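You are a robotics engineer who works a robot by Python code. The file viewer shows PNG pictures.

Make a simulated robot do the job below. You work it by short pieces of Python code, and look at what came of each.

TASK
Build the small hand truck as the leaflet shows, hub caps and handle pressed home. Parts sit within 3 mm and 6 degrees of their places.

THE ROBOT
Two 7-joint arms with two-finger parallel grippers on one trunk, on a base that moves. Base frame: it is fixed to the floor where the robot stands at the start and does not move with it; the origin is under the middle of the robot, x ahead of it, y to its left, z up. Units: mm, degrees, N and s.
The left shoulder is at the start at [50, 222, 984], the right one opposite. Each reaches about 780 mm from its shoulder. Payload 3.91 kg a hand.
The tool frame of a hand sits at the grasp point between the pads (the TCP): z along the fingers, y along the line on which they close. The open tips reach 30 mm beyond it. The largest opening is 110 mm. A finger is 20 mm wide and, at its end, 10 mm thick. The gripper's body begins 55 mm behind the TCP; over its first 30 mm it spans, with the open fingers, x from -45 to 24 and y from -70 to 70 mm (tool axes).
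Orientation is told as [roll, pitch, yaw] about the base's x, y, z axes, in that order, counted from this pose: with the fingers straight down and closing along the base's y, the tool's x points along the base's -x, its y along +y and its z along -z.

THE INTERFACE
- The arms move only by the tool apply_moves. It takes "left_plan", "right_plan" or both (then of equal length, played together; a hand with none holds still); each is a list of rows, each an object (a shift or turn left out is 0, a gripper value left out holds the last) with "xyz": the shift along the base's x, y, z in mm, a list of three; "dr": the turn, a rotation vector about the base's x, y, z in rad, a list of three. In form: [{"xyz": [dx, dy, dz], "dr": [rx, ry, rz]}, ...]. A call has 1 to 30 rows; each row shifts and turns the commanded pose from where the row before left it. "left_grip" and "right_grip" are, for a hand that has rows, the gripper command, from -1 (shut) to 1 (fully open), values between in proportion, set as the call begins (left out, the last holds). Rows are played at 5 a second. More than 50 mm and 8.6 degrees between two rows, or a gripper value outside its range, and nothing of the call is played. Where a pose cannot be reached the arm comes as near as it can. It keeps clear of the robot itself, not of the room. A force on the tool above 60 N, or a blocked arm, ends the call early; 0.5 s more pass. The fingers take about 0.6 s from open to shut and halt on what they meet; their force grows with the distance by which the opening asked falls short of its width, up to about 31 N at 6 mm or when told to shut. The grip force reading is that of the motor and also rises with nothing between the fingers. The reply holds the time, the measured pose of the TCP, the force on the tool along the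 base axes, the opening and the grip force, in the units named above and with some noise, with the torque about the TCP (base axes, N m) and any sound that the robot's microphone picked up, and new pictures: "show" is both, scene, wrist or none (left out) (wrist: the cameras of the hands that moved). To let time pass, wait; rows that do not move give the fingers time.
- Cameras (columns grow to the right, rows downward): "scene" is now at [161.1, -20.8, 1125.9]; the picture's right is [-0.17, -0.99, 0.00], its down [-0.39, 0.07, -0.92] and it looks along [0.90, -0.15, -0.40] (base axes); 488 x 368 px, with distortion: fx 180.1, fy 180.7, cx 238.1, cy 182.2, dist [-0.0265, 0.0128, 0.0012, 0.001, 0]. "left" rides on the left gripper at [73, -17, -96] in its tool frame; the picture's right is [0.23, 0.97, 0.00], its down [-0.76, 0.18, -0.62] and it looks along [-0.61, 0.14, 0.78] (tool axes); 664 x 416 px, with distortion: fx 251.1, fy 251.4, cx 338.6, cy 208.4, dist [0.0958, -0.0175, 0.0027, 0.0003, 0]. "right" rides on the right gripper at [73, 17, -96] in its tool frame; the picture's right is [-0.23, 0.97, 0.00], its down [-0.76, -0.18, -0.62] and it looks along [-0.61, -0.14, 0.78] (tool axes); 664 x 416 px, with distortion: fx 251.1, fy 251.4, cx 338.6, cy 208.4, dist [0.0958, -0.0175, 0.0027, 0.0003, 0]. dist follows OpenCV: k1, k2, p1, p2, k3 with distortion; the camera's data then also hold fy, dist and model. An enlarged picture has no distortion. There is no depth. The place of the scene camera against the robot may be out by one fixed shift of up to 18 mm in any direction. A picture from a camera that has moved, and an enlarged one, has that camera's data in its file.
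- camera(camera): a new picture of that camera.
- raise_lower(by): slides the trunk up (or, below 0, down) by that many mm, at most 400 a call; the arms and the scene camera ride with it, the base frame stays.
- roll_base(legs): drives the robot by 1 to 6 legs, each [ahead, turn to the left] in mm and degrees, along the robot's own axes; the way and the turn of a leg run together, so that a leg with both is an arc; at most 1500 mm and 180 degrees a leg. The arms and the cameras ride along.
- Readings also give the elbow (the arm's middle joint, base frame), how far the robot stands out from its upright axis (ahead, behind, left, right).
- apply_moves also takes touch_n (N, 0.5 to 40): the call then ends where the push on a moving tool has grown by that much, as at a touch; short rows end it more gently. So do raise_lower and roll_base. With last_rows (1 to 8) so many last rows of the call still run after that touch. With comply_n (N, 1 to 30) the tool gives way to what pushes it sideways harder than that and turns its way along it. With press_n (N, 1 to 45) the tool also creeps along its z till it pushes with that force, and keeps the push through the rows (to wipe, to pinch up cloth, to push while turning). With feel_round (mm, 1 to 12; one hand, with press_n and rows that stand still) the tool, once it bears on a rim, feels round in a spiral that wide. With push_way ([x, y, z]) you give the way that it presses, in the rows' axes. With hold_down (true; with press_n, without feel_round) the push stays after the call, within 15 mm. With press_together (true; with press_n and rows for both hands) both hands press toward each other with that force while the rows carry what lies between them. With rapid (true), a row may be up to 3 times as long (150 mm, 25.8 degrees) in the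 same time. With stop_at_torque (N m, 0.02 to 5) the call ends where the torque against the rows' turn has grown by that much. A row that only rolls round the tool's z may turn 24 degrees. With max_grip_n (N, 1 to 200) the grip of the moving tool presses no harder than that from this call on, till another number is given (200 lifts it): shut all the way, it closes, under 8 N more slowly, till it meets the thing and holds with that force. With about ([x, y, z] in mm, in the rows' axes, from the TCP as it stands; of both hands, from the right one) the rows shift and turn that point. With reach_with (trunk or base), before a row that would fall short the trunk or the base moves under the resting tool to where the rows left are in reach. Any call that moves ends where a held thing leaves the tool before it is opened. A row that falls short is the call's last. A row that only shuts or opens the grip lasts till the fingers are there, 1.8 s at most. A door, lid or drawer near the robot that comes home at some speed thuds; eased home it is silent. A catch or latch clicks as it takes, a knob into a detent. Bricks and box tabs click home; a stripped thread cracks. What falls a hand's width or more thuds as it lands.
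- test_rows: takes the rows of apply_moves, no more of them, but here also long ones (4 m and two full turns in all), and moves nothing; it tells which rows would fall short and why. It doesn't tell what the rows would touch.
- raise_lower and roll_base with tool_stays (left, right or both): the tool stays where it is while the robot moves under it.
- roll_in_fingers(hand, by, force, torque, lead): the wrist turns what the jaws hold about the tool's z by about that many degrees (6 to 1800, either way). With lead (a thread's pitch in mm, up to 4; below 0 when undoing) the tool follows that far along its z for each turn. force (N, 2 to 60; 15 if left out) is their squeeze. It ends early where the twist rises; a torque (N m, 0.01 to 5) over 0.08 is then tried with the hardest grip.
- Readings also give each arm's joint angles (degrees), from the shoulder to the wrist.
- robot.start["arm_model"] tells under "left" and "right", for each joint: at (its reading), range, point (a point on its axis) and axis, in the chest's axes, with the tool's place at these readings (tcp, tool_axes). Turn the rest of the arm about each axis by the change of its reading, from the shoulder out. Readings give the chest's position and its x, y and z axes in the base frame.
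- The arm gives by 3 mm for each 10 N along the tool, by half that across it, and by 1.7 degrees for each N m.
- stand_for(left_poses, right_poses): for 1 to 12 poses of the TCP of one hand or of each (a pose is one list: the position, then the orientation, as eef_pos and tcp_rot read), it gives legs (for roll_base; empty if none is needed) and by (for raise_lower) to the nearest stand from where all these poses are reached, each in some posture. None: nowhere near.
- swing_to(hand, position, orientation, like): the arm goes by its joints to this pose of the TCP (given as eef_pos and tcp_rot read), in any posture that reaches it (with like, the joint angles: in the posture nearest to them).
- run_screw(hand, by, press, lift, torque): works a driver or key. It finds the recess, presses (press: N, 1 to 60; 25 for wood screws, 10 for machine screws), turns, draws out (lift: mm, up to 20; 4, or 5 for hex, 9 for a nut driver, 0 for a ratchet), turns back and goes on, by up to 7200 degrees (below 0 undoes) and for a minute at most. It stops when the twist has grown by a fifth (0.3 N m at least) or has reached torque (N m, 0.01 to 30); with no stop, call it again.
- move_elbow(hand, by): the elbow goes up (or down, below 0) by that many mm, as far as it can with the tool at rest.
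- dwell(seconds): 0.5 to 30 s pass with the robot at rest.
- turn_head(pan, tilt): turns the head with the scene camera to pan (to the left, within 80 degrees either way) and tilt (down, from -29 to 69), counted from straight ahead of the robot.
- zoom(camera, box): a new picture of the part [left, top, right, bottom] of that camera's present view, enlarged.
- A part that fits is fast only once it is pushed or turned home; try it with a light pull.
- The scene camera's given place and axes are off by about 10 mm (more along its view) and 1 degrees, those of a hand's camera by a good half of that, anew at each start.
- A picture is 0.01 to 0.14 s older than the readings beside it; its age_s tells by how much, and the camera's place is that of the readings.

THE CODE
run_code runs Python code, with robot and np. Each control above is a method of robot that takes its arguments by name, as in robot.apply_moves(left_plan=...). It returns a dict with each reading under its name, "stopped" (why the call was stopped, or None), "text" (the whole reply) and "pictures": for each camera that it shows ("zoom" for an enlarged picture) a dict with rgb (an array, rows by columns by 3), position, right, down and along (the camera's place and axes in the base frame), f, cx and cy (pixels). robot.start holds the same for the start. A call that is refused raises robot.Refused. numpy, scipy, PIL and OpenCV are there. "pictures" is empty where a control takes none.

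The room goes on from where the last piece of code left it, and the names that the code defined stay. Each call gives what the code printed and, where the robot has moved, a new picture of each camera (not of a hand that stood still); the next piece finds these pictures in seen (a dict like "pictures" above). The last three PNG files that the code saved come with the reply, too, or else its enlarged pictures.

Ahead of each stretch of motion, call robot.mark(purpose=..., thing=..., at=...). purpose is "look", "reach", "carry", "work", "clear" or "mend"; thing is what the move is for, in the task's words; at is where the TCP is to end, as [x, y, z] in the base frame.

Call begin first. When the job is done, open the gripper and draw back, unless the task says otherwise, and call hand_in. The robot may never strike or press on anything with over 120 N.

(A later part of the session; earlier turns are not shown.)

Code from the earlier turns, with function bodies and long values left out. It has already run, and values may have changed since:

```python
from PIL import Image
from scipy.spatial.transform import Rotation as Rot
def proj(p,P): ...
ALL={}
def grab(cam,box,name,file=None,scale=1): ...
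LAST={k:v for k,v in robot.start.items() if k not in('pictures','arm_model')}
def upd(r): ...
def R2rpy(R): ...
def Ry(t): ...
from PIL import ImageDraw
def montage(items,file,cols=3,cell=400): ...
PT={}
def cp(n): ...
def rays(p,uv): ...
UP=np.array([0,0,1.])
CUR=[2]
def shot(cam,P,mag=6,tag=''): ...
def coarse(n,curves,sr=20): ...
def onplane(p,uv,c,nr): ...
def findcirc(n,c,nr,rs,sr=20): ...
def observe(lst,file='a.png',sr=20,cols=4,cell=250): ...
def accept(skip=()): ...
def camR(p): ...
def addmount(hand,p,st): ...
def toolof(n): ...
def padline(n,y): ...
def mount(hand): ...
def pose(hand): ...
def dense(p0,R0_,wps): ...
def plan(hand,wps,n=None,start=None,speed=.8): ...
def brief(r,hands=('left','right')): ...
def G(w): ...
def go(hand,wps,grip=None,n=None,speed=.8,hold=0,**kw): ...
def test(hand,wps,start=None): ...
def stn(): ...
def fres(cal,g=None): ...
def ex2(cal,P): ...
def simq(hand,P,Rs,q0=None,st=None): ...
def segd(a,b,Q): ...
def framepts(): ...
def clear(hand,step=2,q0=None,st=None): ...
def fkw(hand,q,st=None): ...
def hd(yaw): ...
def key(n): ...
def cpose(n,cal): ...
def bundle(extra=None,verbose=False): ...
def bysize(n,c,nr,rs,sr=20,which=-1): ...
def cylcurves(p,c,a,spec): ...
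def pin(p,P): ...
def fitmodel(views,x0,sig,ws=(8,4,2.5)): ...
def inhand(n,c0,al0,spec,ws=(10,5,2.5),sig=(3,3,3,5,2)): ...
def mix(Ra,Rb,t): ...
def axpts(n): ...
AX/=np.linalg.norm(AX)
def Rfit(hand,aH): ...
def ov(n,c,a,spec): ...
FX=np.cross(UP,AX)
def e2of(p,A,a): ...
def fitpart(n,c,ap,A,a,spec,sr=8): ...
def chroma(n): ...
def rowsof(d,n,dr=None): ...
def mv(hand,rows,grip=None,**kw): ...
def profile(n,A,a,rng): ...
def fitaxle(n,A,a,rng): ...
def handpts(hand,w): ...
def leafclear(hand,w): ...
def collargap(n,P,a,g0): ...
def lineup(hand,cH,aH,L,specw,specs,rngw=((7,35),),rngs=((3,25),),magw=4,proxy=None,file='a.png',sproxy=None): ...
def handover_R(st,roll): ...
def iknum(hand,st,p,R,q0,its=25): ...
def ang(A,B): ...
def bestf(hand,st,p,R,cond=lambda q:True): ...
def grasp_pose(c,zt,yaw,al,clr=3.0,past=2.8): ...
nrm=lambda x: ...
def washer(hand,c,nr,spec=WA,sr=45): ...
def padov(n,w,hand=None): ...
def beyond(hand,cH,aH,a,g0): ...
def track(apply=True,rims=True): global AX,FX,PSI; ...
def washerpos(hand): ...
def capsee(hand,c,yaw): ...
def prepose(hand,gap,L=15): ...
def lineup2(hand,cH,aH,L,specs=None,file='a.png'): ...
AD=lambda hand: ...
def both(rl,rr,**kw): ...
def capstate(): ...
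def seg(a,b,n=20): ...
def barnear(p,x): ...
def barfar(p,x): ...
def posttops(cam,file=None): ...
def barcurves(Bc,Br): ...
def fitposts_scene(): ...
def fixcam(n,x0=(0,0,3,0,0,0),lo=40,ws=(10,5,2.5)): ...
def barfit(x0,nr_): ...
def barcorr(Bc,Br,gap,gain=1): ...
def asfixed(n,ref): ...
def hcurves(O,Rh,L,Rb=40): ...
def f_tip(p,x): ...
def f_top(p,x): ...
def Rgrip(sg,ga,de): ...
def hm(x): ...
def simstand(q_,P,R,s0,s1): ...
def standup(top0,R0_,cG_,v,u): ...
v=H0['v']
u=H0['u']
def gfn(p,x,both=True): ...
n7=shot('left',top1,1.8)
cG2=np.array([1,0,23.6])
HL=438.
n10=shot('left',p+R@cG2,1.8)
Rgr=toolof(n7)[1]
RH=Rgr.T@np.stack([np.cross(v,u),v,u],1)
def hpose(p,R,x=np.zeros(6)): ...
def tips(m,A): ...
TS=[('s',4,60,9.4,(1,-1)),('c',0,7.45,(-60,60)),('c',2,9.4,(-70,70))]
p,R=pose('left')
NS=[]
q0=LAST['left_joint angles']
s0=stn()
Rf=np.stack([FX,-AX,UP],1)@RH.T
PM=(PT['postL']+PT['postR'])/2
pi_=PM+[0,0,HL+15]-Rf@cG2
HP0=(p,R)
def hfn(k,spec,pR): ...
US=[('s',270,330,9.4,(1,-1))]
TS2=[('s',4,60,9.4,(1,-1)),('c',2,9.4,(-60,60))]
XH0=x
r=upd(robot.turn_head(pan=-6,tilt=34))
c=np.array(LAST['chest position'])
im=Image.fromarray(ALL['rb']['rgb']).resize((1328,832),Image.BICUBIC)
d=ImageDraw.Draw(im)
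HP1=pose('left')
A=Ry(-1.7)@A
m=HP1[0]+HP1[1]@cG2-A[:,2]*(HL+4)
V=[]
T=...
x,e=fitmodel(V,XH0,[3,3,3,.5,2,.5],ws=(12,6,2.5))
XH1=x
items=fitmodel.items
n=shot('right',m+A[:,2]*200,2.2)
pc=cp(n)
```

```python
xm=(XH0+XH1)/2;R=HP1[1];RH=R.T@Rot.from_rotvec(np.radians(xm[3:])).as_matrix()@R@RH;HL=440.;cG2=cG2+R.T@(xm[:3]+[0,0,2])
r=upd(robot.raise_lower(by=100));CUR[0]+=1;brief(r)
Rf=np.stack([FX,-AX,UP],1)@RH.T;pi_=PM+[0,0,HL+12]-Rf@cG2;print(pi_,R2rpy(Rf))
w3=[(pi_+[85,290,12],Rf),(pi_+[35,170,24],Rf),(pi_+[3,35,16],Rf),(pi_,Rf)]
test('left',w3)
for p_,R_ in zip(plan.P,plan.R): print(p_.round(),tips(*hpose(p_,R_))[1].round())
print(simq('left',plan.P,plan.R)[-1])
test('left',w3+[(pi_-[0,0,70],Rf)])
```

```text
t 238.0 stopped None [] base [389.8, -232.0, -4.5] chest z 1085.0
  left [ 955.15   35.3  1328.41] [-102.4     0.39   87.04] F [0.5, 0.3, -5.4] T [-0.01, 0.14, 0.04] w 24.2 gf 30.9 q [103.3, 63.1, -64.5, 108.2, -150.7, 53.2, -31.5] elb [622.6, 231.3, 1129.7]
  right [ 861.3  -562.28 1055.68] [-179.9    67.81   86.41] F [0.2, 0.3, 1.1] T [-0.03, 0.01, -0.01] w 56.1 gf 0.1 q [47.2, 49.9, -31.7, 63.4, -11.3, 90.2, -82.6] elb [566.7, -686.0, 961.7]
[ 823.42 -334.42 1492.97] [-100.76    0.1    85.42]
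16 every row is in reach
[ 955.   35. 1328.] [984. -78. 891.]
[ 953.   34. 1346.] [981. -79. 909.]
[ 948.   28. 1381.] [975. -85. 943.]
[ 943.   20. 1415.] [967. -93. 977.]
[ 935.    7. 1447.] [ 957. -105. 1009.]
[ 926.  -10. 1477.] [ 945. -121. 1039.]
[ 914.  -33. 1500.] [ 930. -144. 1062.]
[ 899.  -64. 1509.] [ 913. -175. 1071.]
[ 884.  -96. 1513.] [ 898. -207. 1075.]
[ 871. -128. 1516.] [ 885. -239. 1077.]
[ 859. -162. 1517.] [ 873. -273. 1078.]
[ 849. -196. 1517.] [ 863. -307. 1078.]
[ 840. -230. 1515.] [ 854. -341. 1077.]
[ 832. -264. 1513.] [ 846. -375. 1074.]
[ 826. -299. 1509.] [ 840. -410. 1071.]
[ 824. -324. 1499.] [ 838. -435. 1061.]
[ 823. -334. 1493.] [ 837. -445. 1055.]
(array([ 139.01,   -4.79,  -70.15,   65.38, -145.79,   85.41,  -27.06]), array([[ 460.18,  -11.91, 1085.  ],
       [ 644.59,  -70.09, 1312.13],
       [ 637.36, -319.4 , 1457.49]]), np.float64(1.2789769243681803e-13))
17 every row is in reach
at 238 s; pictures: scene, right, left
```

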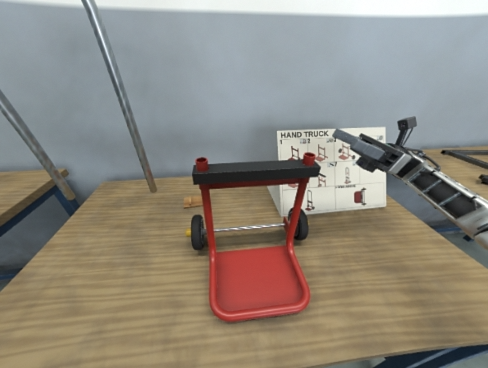

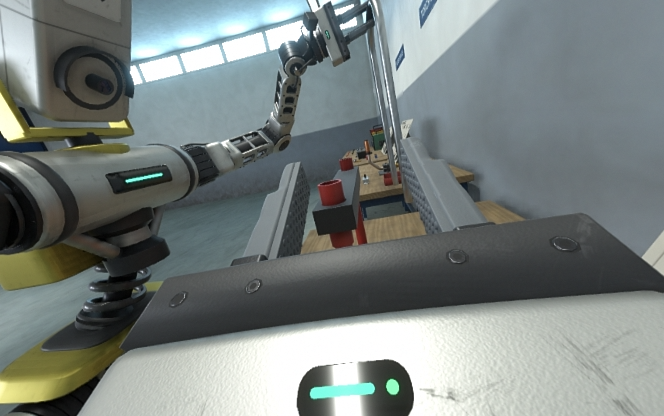

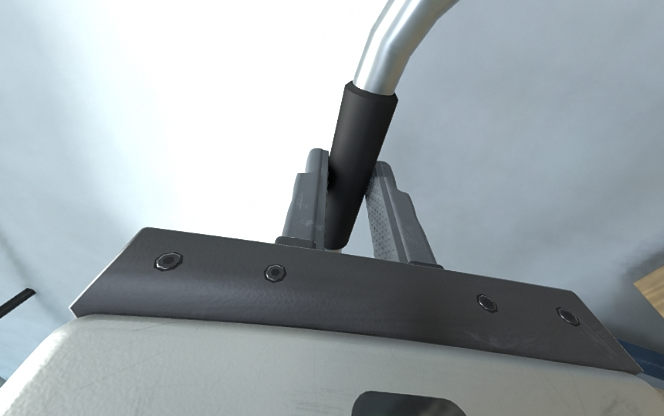

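```python
PS=[('s',2,16,11.7,(1,-1)),('c',0,11.7,(-180,180)),('c',0,9.7,(-180,180))]
REF={}
for cam in('scene','right'):
    for k in('postL','postR'): REF[cam,k]=shot(cam,PT[k]+[0,0,10],6)
r=go('left',w3,speed=.6,hold=2)
def hshots():
    return {(cam,k):shot(cam,PT[k]+[0,0,10],6) for cam in('scene','right') for k in('postL','postR')}
S=hshots();HP=pose('left');m,A=hpose(*HP);TT=dict(zip(('postL','postR'),tips(m,A)))
montage([(n,pin(cp(n),(PT[k]+[0,0,10])[None])[0],130 if (cam,k)!=('right','postR') else 200,np.vstack([ov(n,PT[k],-UP,PS),ov(n,TT[k],A[:,2],TS2)])) for (cam,k),n in S.items()],'m.png',2,500)
```

```text
t 242.8 stopped None ["left joints allow a turn about the tool's z of: [0.0, -210.0]"] base [389.8, -232.0, -4.5] chest z 1083.2
  left [ 822.36 -332.5  1493.59] [-100.75   -0.06   85.37] F [0.0, -0.1, -4.4] T [0.03, 0.11, 0.03] w 24.2 gf 30.8 q [139.5, -4.7, -70.4, 65.0, -145.1, 85.0, -27.3] elb [640.0, -67.7, 1312.5]
  err [-1.06  1.92  0.61] [ 0.16 -0.   -0.04]
at 243 s; pictures: scene, left, m.png
```

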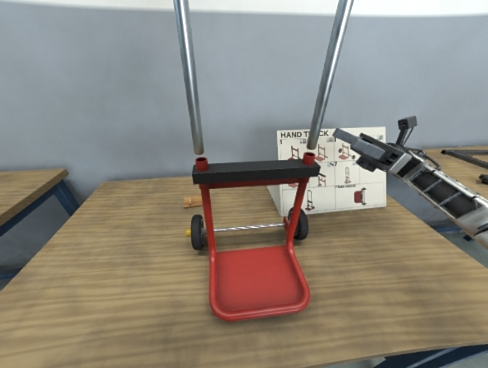

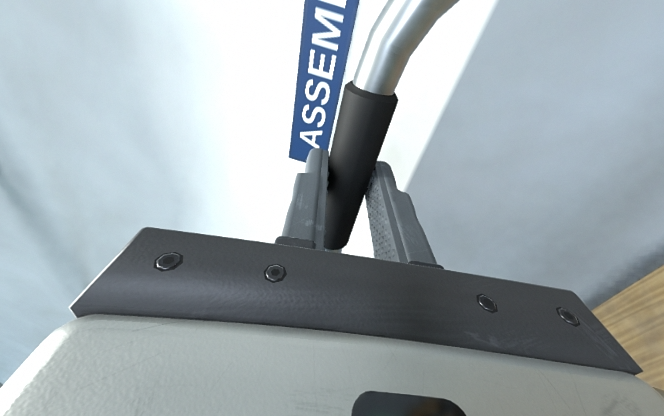

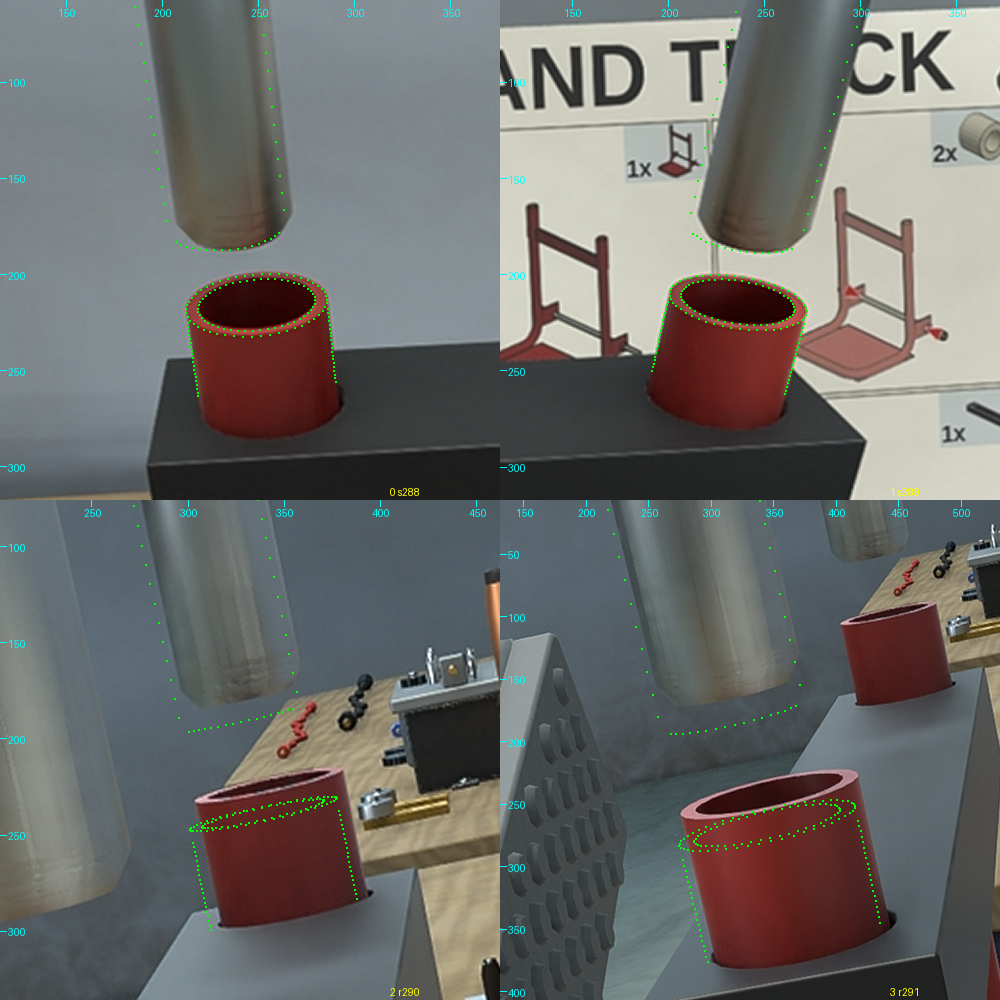

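```python
def relfit(S,h=None,show=True):
    HP=pose('left');m,A=hpose(*HP);TT=dict(zip(('postL','postR'),tips(m,A)));M=[];y=[];items=[];Z={}
    for (cam,k),n in S.items():
        pc=cp(n);P=PT[k];e2=e2of(pc,P,UP);hh=TT[k][2]-P[2] if h is None else h
        ps=[('s',-16,-2,11.7,(1,-1)),('c',0,11.7,(-90,90)),('c',0,9.7,(-70,70))]
        xp,ep=fitpart(n,P,UP,P,UP,ps,30 if cam=='right' else 6);Pp=P+e2*xp[0]+UP*xp[1]
        T=Pp+UP*hh
        ts=[('s',max(4,5-hh),max(26,30-hh),9.35,(1,-1))]+([('c',0,7.45,(-50,50))] if hh>1.5 else [])
        xt,et=fitpart(n,T,UP,T,UP,ts,12) if hh>1.5 else fitmodel([(n,lambda p,x:cylcurves(p,T+e2*x[0]+UP*x[1],UP,ts))],[0,0],[3,.01],ws=(6,3,2))
        print(cam,k,'post',xp.round(2),round(ep,2),'tip',xt.round(2),round(et,2),'e2',(e2@FX).round(2),(e2@AX).round(2),'h',round(hh+xt[1],2))
        M.append([e2@FX,e2@AX,e2@np.cross(UP,P-PM)*np.pi/180]);y.append(xt[0]);Z[cam,k]=hh+xt[1]
        items.append((n,pin(pc,(Pp+[0,0,8])[None])[0],100 if (cam,k)!=('right','postR') else 180,np.vstack([ov(n,Pp,UP,ps),ov(n,T+e2*xt[0]+UP*xt[1],UP,ts)])))
    x=np.linalg.lstsq(np.array(M),y,rcond=None)[0];print('tips off: fwd,right,yaw',x.round(2),'res',(np.array(M)@x-y).round(2))
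    if show: montage(items,'m.png',2,500)
    return x,Z
x,Z=relfit(S)
# lean
def lean():
    HP=pose('left');m,A=hpose(*HP);V=[]
    for k,T in enumerate(tips(m,A)):
        for cam,ss in(('scene',(90,200)),('right',(90,140 if k else 240))):
            for s in ss:
                n=shot(cam,T+A[:,2]*s,5)
                if n: V.append((cam,k,s,n))
    out={};items=[]
    for cam,k,s,n in V:
        P=PT[('postL','postR')[k]];s_=s+tips(m,A)[k][2]-P[2];e2=e2of(cp(n),P,UP)
        xx,e=fitmodel([(n,lambda p,x:cylcurves(p,P+e2*x[0],UP,[('s',s_-20,s_+20,9.35,(1,-1))]))],[0],[5],ws=(12,5,2.5));items+=fitmodel.items
        print(cam,k,round(s_),xx.round(2),round(e,2),(e2@FX).round(2),(e2@AX).round(2))
    montage(items,'t.png',4,250)
lean()
```

```text
scene postL post [0.07 0.3 ] 0.17 tip [-1.85  0.42] 0.16 e2 0.11 0.99 h 13.26
scene postR post [0.01 0.08] 0.04 tip [-0.49  0.17] 0.37 e2 -0.5 0.87 h 12.56
right postL post [1.83 4.3 ] 0.22 tip [-0.99  0.83] 0.2 e2 1.0 -0.09 h 13.66
right postR post [1.16 3.91] 0.11 tip [-1.67  1.43] 0.04 e2 0.98 -0.18 h 13.82
tips off: fwd,right,yaw [-1.58 -1.73 -0.22] res [ 0. -0. -0. -0.]
scene 0 103 [-1.71] 0.1 0.11 0.99
scene 0 213 [-1.62] 0.25 0.11 0.99
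right 0 103 [0.71] 0.17 1.0 -0.09
scene 1 102 [-0.44] 0.26 -0.5 0.87
scene 1 212 [-0.31] 0.26 -0.5 0.87
right 1 102 [-0.53] 0.49 0.98 -0.18
at 243 s; pictures: m.png, t.png
```

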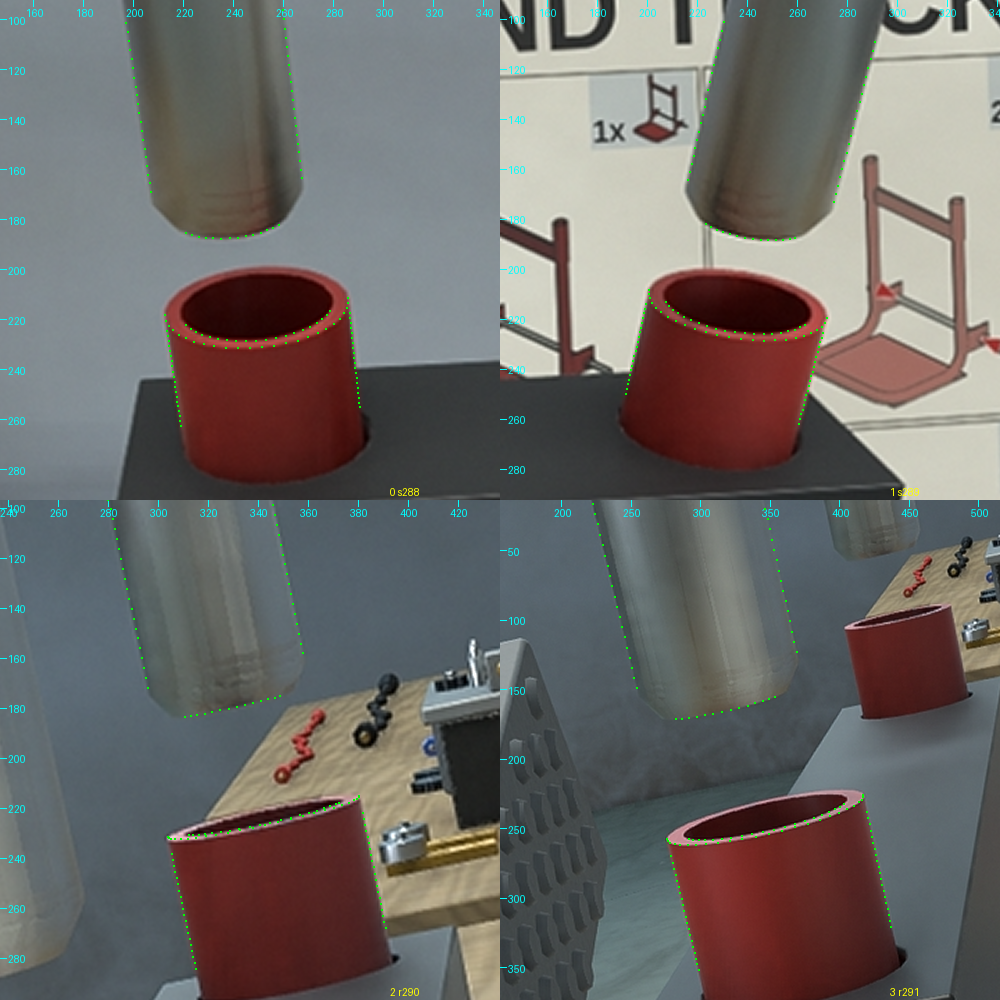

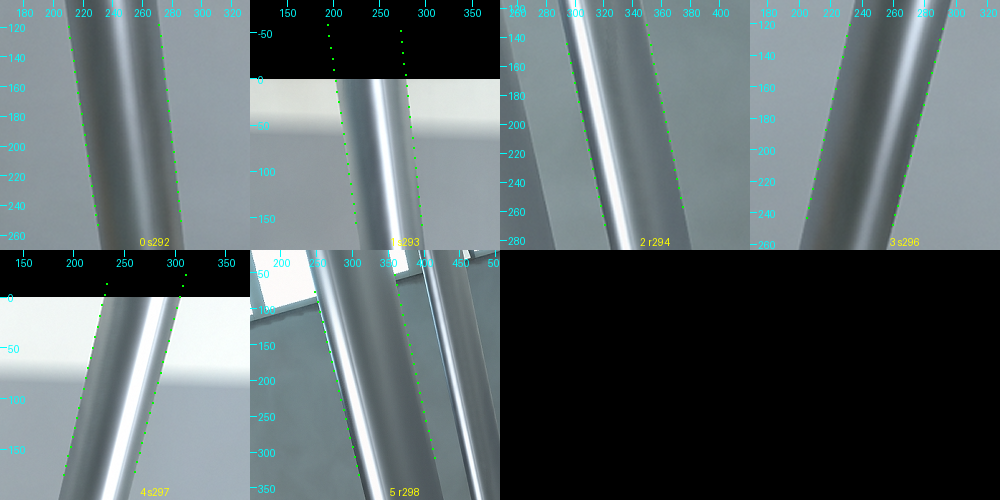

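```python
d=-FX*x[0]*.9-AX*x[1]*.9-UP*10
r=mv('left',rowsof(d,3,np.radians([0,0,-x[2]*.9]))+[{'xyz':[0,0,0]}])
S=hshots();x,Z=relfit(S,h=3.5)
```

```text
t 243.8 stopped None ["left joints allow a turn about the tool's z of: [0.0, -210.0]"] base [389.8, -232.0, -4.5] chest z 1082.8
  left [ 824.34 -336.18 1484.21] [-100.86   -0.01   85.38] F [-0.6, -0.7, -5.6] T [-0.01, 0.13, -0.03] w 24.2 gf 30.8 q [139.7, -4.3, -72.5, 66.5, -144.3, 84.9, -25.1] elb [643.2, -70.4, 1311.4]
scene postL post [0.02 0.33] 0.04 tip [1.58 1.9 ] 0.02 e2 0.11 0.99 h 5.4
scene postR post [0.03 0.28] 0.12 tip [1.02 1.69] 0.17 e2 -0.5 0.87 h 5.19
right postL post [1.86 5.62] 0.21 tip [ 1.24 -3.64] 0.48 e2 1.0 -0.09 h -0.14
right postR post [1.22 4.  ] 0.13 tip [ 0.29 -0.9 ] 0.7 e2 0.98 -0.18 h 2.6
tips off: fwd,right,yaw [ 0.96  1.46 -0.22] res [ 0.02 -0.02 -0.   -0.01]
at 244 s; pictures: scene, left, m.png
```

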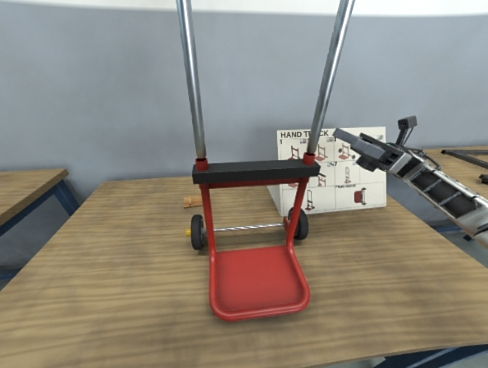

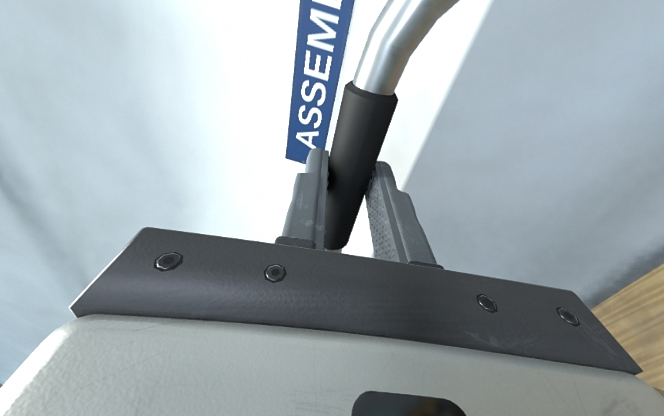

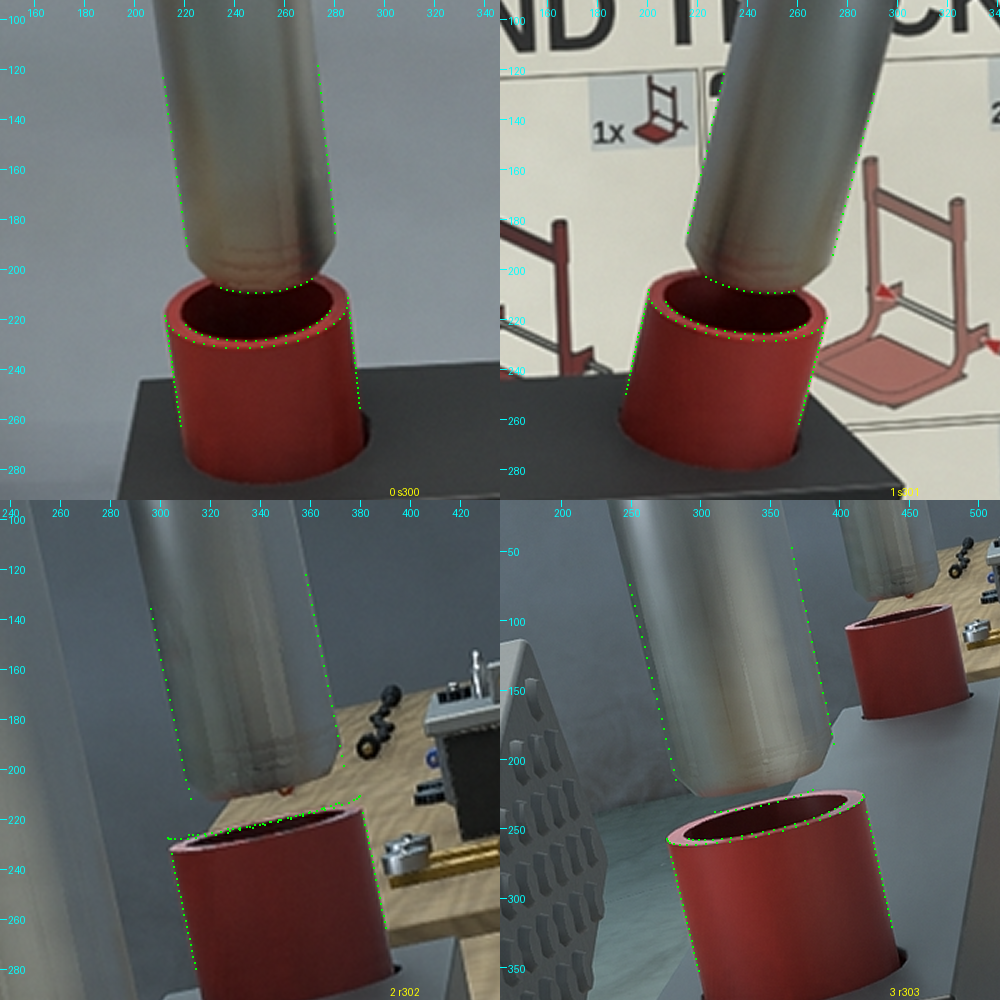

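```python
p,R=pose('left');ZRIM=p[2]-5.0
robot.mark(purpose='carry',thing='handle',at=[float(a) for a in p-[0,0,20]])
d=-FX*x[0]*.85-AX*x[1]*.85-UP*2
r=mv('left',rowsof(d,1,np.radians([0,0,.2]))+rowsof([0,0,-2],1)+rowsof([0,0,-16],5),touch_n=4)
print('depth',ZRIM-pose('left')[0][2])
S=hshots();x,Z=relfit(S,h=-10)
```

```text
t 245.7 stopped None ["left joints allow a turn about the tool's z of: [0.0, -200.0]"] base [389.8, -232.0, -4.5] chest z 1085.6
  left [ 823.92 -334.21 1464.52] [-100.75    0.06   85.76] F [0.4, -0.3, -5.1] T [-0.07, 0.23, -0.04] w 24.2 gf 31.0 q [137.1, -2.9, -72.2, 72.2, -146.5, 88.0, -22.9] elb [654.0, -61.5, 1304.9]
depth 14.687850418044263
scene postL post [-0.05  0.33] 0.17 tip [-0.2 -0. ] 0.2 e2 0.11 0.99 h -10.0
scene postR post [-0.    0.03] 0.14 tip [-0.32  0.  ] 0.2 e2 -0.5 0.87 h -10.0
right postL post [1.92 3.93] 0.32 tip [-0.24  0.  ] 0.4 e2 1.0 -0.09 h -10.0
right postR post [1.23 3.87] 0.13 tip [ 0.41 -0.  ] 0.5 e2 0.98 -0.18 h -10.0
tips off: fwd,right,yaw [ 0.06 -0.16  0.17] res [ 0.01 -0.01 -0.   -0.01]
at 246 s; pictures: scene, left, m.png
```

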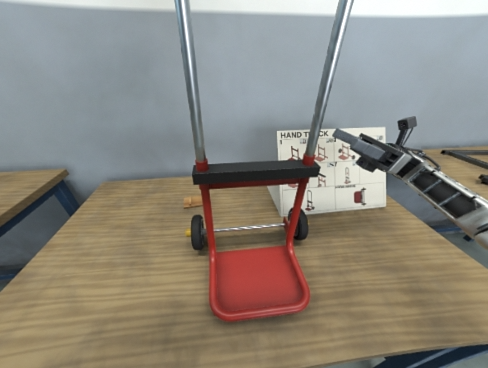

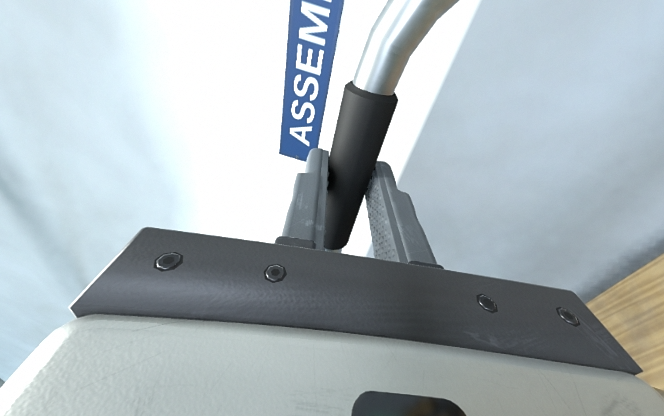

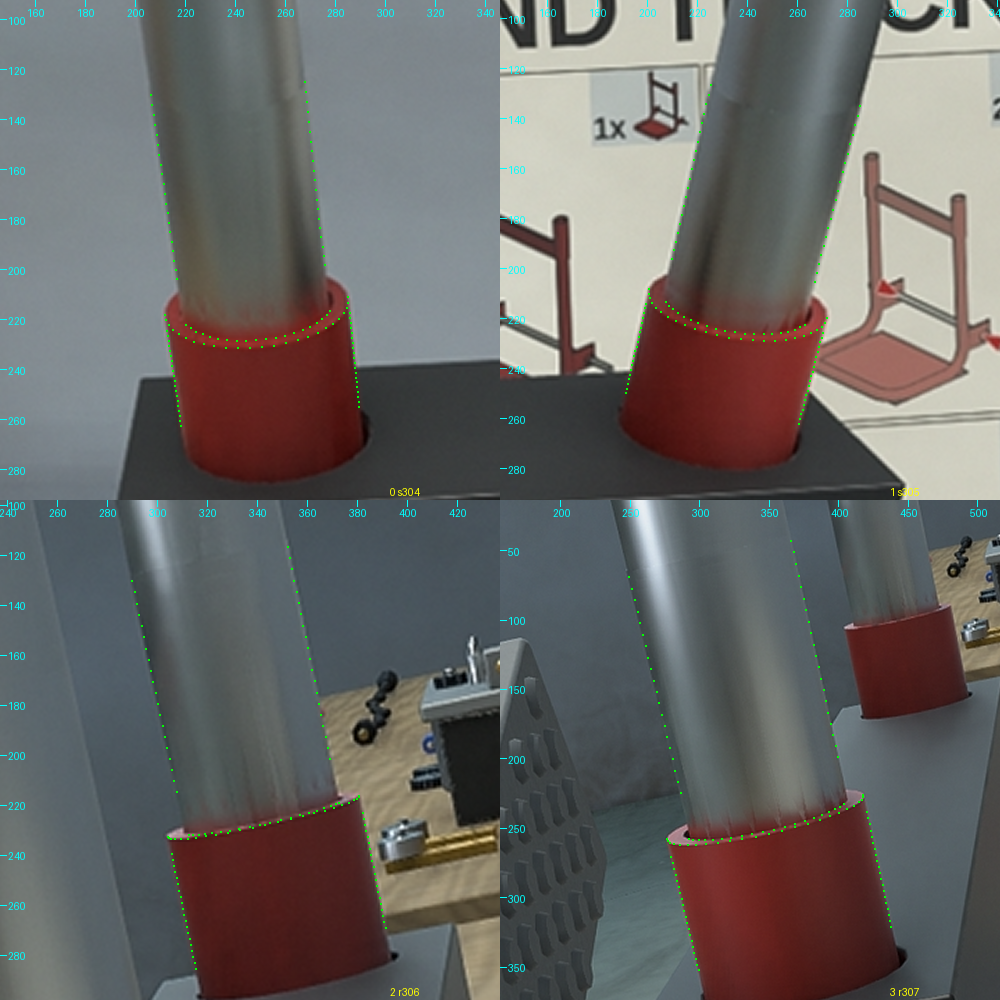

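```python
p,R=pose('left')
robot.mark(purpose='work',thing='handle',at=[float(a) for a in p-[0,0,35]])
r=mv('left',rowsof([0,0,-25],5)+rowsof([0,0,-18],9),touch_n=22)
print('depth',ZRIM-pose('left')[0][2])
S=hshots();x,Z=relfit(S,h=-10)
p,R=pose('left');n12=shot('left',p+R@cG2,1.8)
montage([(n10,(350,180),180),(n12,(350,180),180)],'g.png',2,400)
```

```text
t 248.3 stopped stopped in row 11 (left hand): the force on the tool changed by as much as was asked; the commanded pose now lies on the row's line, as far along as the tool got ["left joints allow a turn about the tool's z of: [0.0, -200.0]", 'heard: snap', "stopped in row 11 (left hand): the force on the tool changed by as much as was asked; the commanded pose now lies on the row's line, as far along as the tool got"] base [389.7, -232.0, -4.5] chest z 1085.3
  left [ 823.15 -335.82 1439.79] [-101.77   -0.03   85.69] F [0.8, -0.7, -3.9] T [-0.01, -0.18, -0.03] w 24.2 gf 30.8 q [135.0, -1.1, -74.1, 78.8, -148.6, 90.2, -18.6] elb [663.3, -50.8, 1297.5]
depth 39.41853774061519
scene postL post [0.05 0.39] 0.02 tip [0.05 0.  ] 0.19 e2 0.11 0.99 h -10.0
scene postR post [0.08 0.25] 0.14 tip [-0.17 -0.  ] 0.02 e2 -0.5 0.87 h -10.0
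right postL post [1.83 4.2 ] 0.22 tip [-0.25 -0.  ] 0.21 e2 1.0 -0.1 h -10.0
right postR post [1.14 4.14] 0.02 tip [ 0.33 -0.  ] 0.2 e2 0.98 -0.18 h -10.0
tips off: fwd,right,yaw [0.06 0.05 0.16] res [-0.02  0.03  0.    0.01]
at 248 s; pictures: scene, left, m.png, g.png
```

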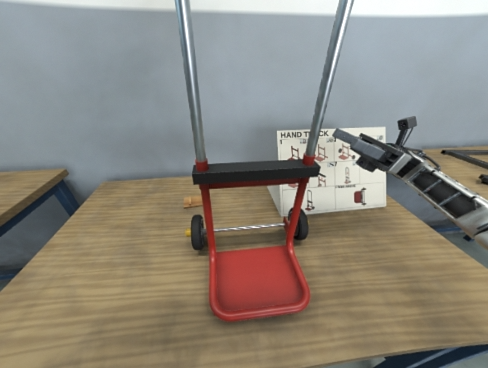

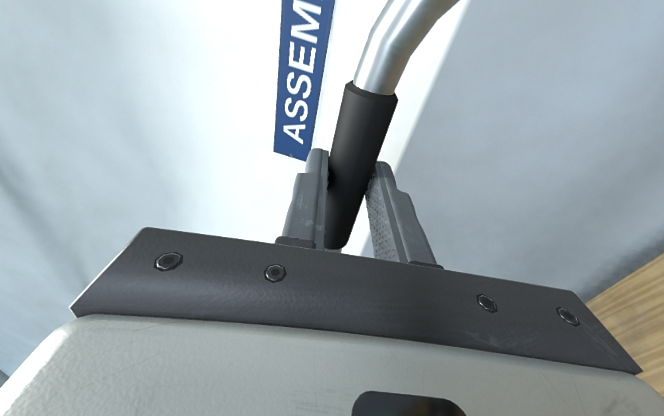

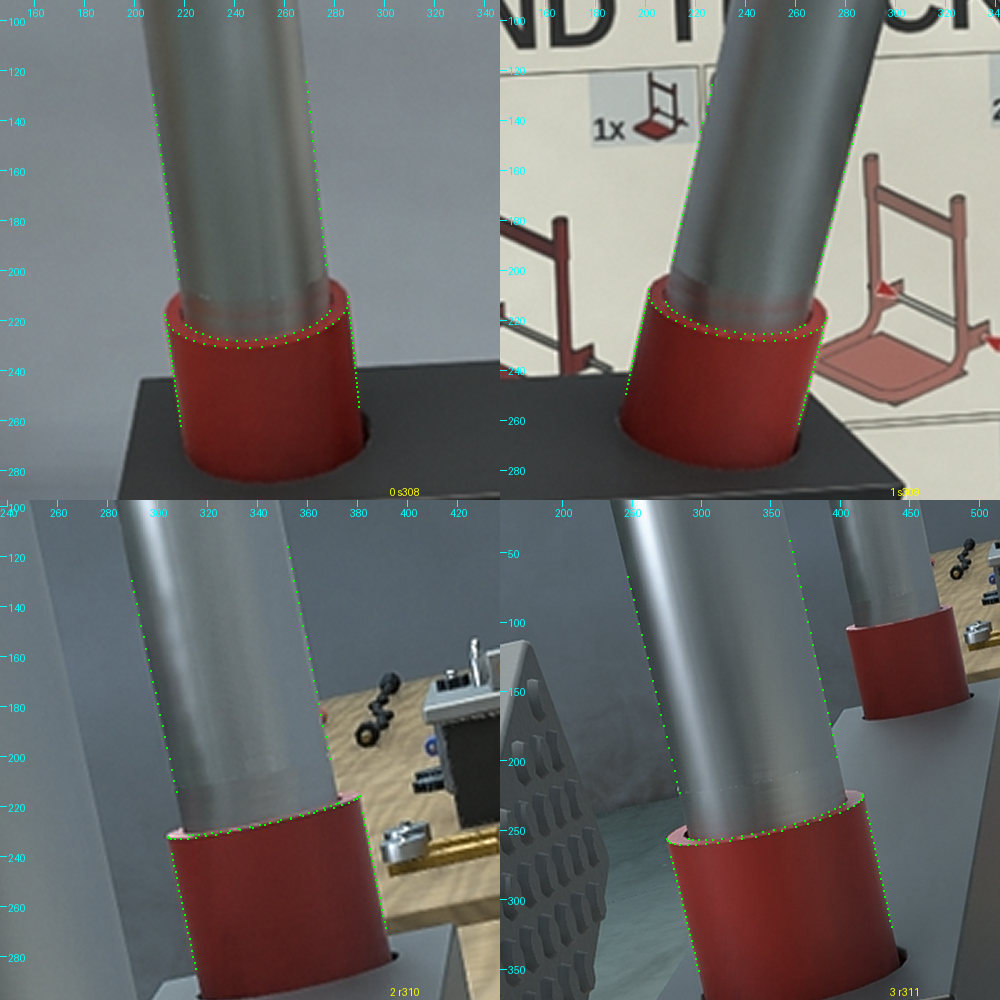

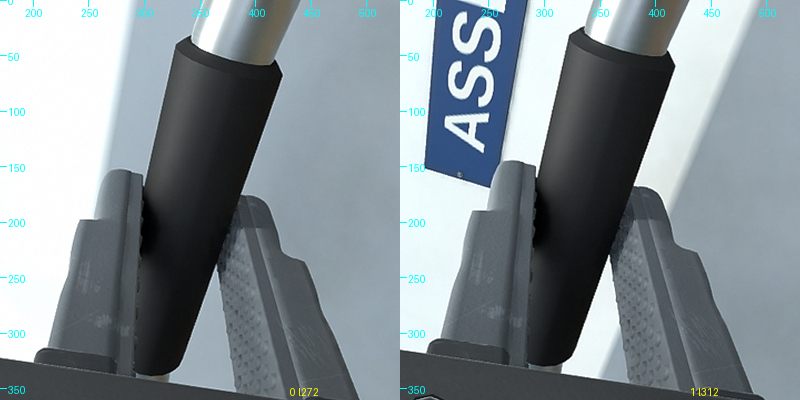

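```python
S0=S
r=mv('left',rowsof([0,0,-4.5],4)+[{'xyz':[0,0,0]}]*2,touch_n=32)
print('depth',ZRIM-pose('left')[0][2])
S1=hshots()
def marks(Ss,file='m.png'):
    it=[]
    for key_ in(('scene','postL'),('right','postR')):
        for S_ in Ss:
            n=S_[key_];it.append((n,pin(cp(n),(PT[key_[1]]+[0,0,4 if key_[0]=='scene' else 8])[None])[0],45 if key_[0]=='scene' else 85))
    montage(it,file,len(Ss),380)
marks([S0,S1])
```

```text
t 249.7 stopped None ["left joints allow a turn about the tool's z of: [0.0, -200.0]"] base [389.8, -232.0, -4.5] chest z 1085.6
  left [ 824.38 -335.49 1438.66] [-101.58    0.12   85.77] F [4.6, -1.8, 8.5] T [0.1, -0.06, -0.02] w 24.2 gf 30.7 q [134.9, -1.2, -74.1, 78.8, -148.5, 90.3, -18.7] elb [662.7, -52.5, 1297.8]
depth 40.54906083361652
at 250 s; pictures: scene, m.png
```

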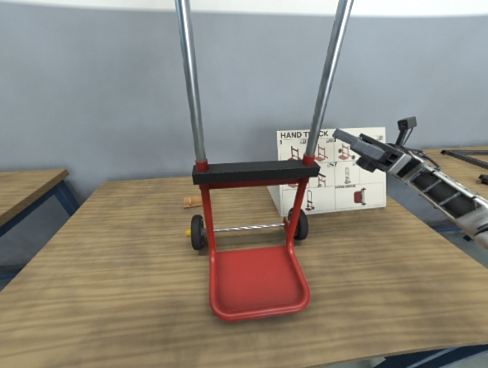

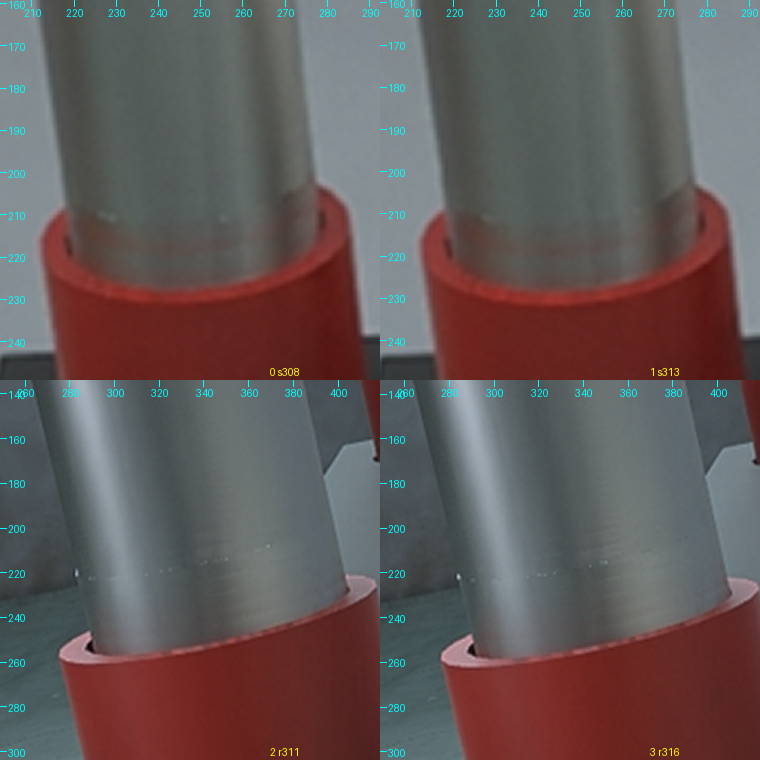

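```python
r=mv('left',rowsof([0,0,6.8],4)+[{'xyz':[0,0,0]}]*3)
print('depth',ZRIM-pose('left')[0][2])
S2=hshots();marks([S0,S1,S2])
```

```text
t 251.2 stopped None ["left joints allow a turn about the tool's z of: [0.0, -200.0]"] base [389.8, -232.0, -4.5] chest z 1085.5
  left [ 824.7  -335.78 1439.09] [-100.87    0.01   85.77] F [0.6, 1.3, -12.9] T [0.01, 0.09, 0.06] w 24.2 gf 30.8 q [135.2, -1.4, -73.9, 78.2, -147.8, 90.4, -19.1] elb [663.6, -54.0, 1300.5]
depth 40.11232842115783
at 251 s; pictures: scene, m.png
```

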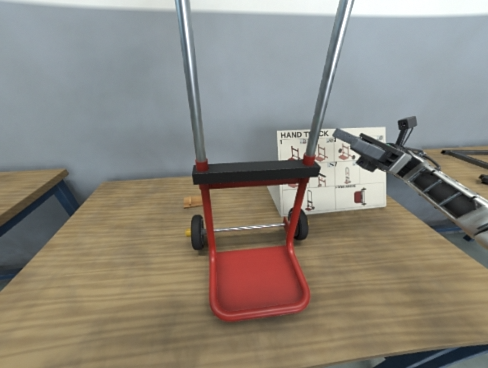

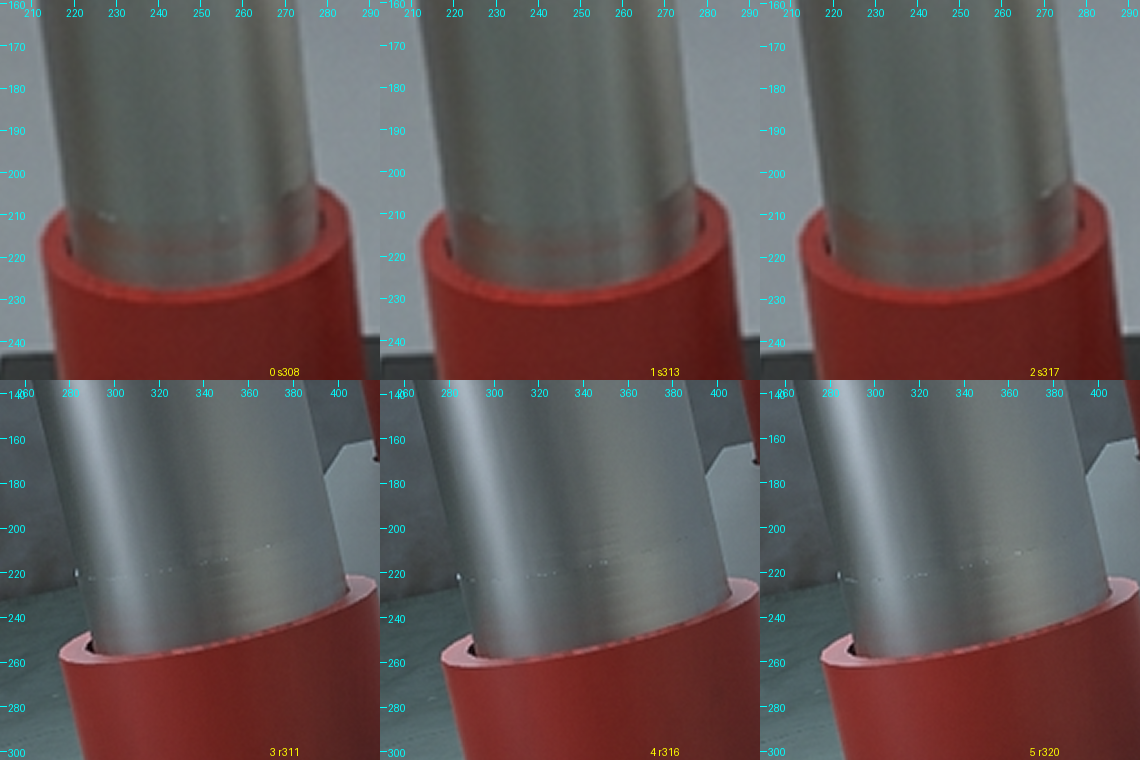

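```python
p,R=pose('left')
robot.mark(purpose='clear',thing='handle',at=[float(a) for a in p+[-120,9,-3]])
r=mv('left',[{'xyz':[0,0,-3]}]+[{'xyz':[0,0,0]}]*2,grip=80)
S3=hshots();marks([S2,S3]);track(apply=False)
```

```text
t 252.2 stopped None ["left joints allow a turn about the tool's z of: [0.0, -200.0]"] base [389.8, -232.0, -4.5] chest z 1085.6
  left [ 823.53 -334.58 1438.27] [-100.9     0.16   85.83] F [-1.3, 0.3, 0.8] T [0.01, 0.01, -0.01] w 80.2 gf 0.1 q [135.1, -1.3, -73.9, 78.6, -147.8, 90.7, -18.8] elb [661.2, -56.5, 1299.2]
axle [-0.03  0.    5.03] 5.2
axle [0.07 0.   5.03] 6.7
postL [-0.15  9.3 ] 0.02
postR [0.13 9.46] 0.19
frame moved fwd,right,deg 0.15 0.05 0.0 res [ 0.01 -0.09  0.08 -0.1 ]
at 252 s; pictures: scene, left, m.png, t.png
```

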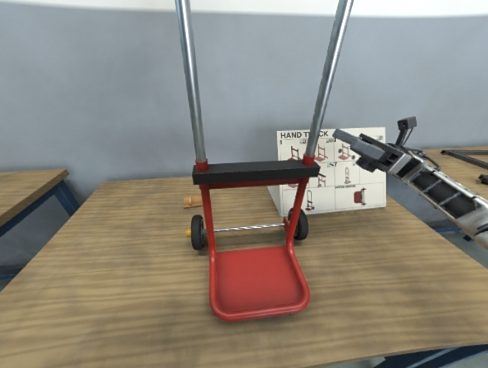

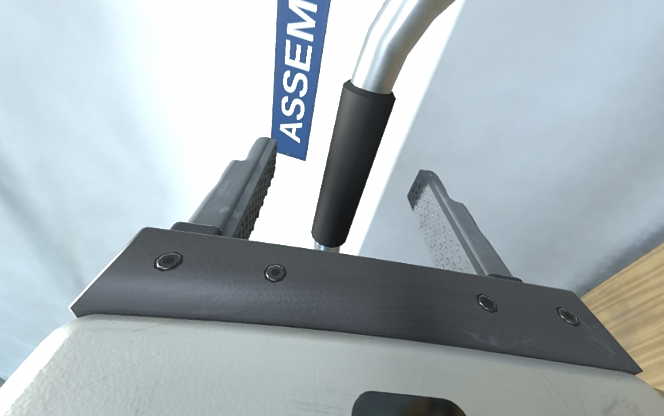

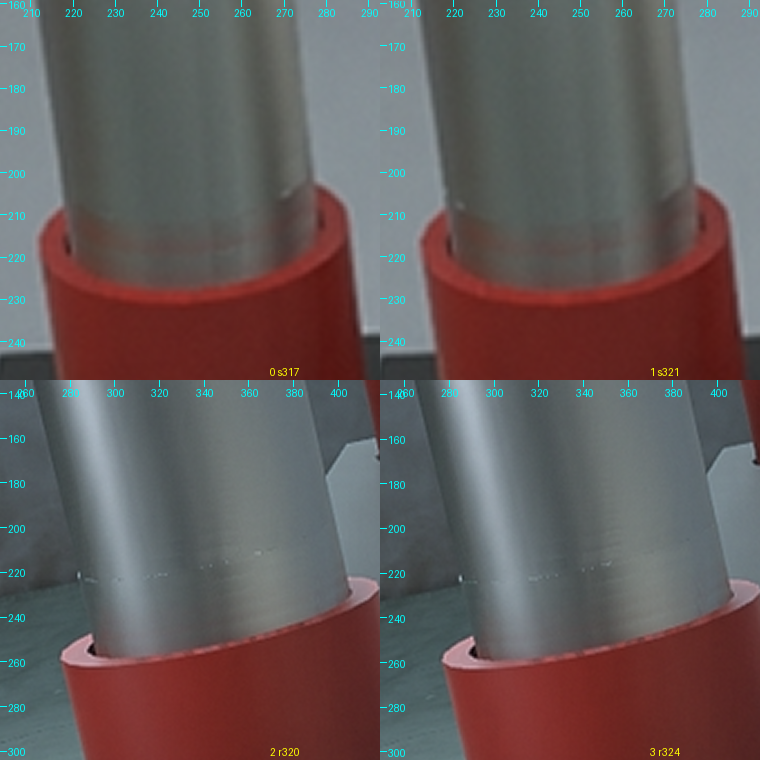

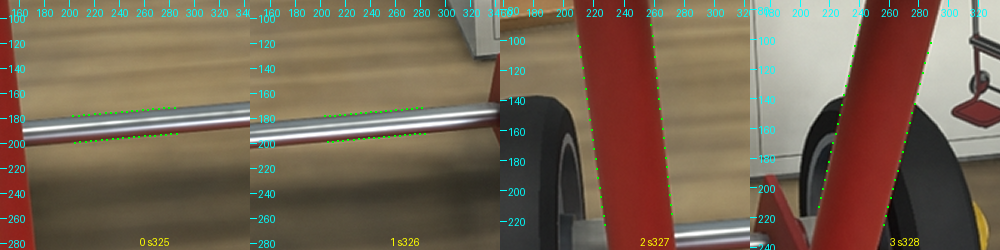

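```python
r=upd(robot.roll_base(legs=[[-130,0]]));CUR[0]+=1;brief(r)
it=[]
for P in(PT['axL']+AX*30,PT['axR']-AX*30,PT['postL']-[0,0,25],PT['postR']-[0,0,25]):
    n=shot('scene',P,6);it.append((n,pin(cp(n),P[None])[0],110))
montage(it,'m.png',2,480)
grab('scene',[140,60,400,330],'fin','g.png',2)
```

```text
t 254.6 stopped None [] base [258.5, -217.1, -4.2] chest z 1085.9
  left [ 693.19 -324.01 1438.4 ] [-100.88    0.18   85.87] F [0.3, -0.3, 0.3] T [-0.01, 0.02, 0.04] w 80.2 gf 0.0 q [124.7, -5.7, -60.4, 78.7, -162.3, 95.6, -29.2] elb [560.5, -65.5, 1260.8]
  right [ 731.05 -551.93 1054.71] [179.82  67.87  86.2 ] F [-0.1, -0.5, 0.6] T [0.02, 0.05, -0.02] w 56.1 gf 0.1 q [47.2, 49.9, -31.7, 63.2, -11.3, 90.3, -82.7] elb [436.5, -678.6, 958.9]
at 255 s; pictures: scene, right, left, m.png, g.png
```

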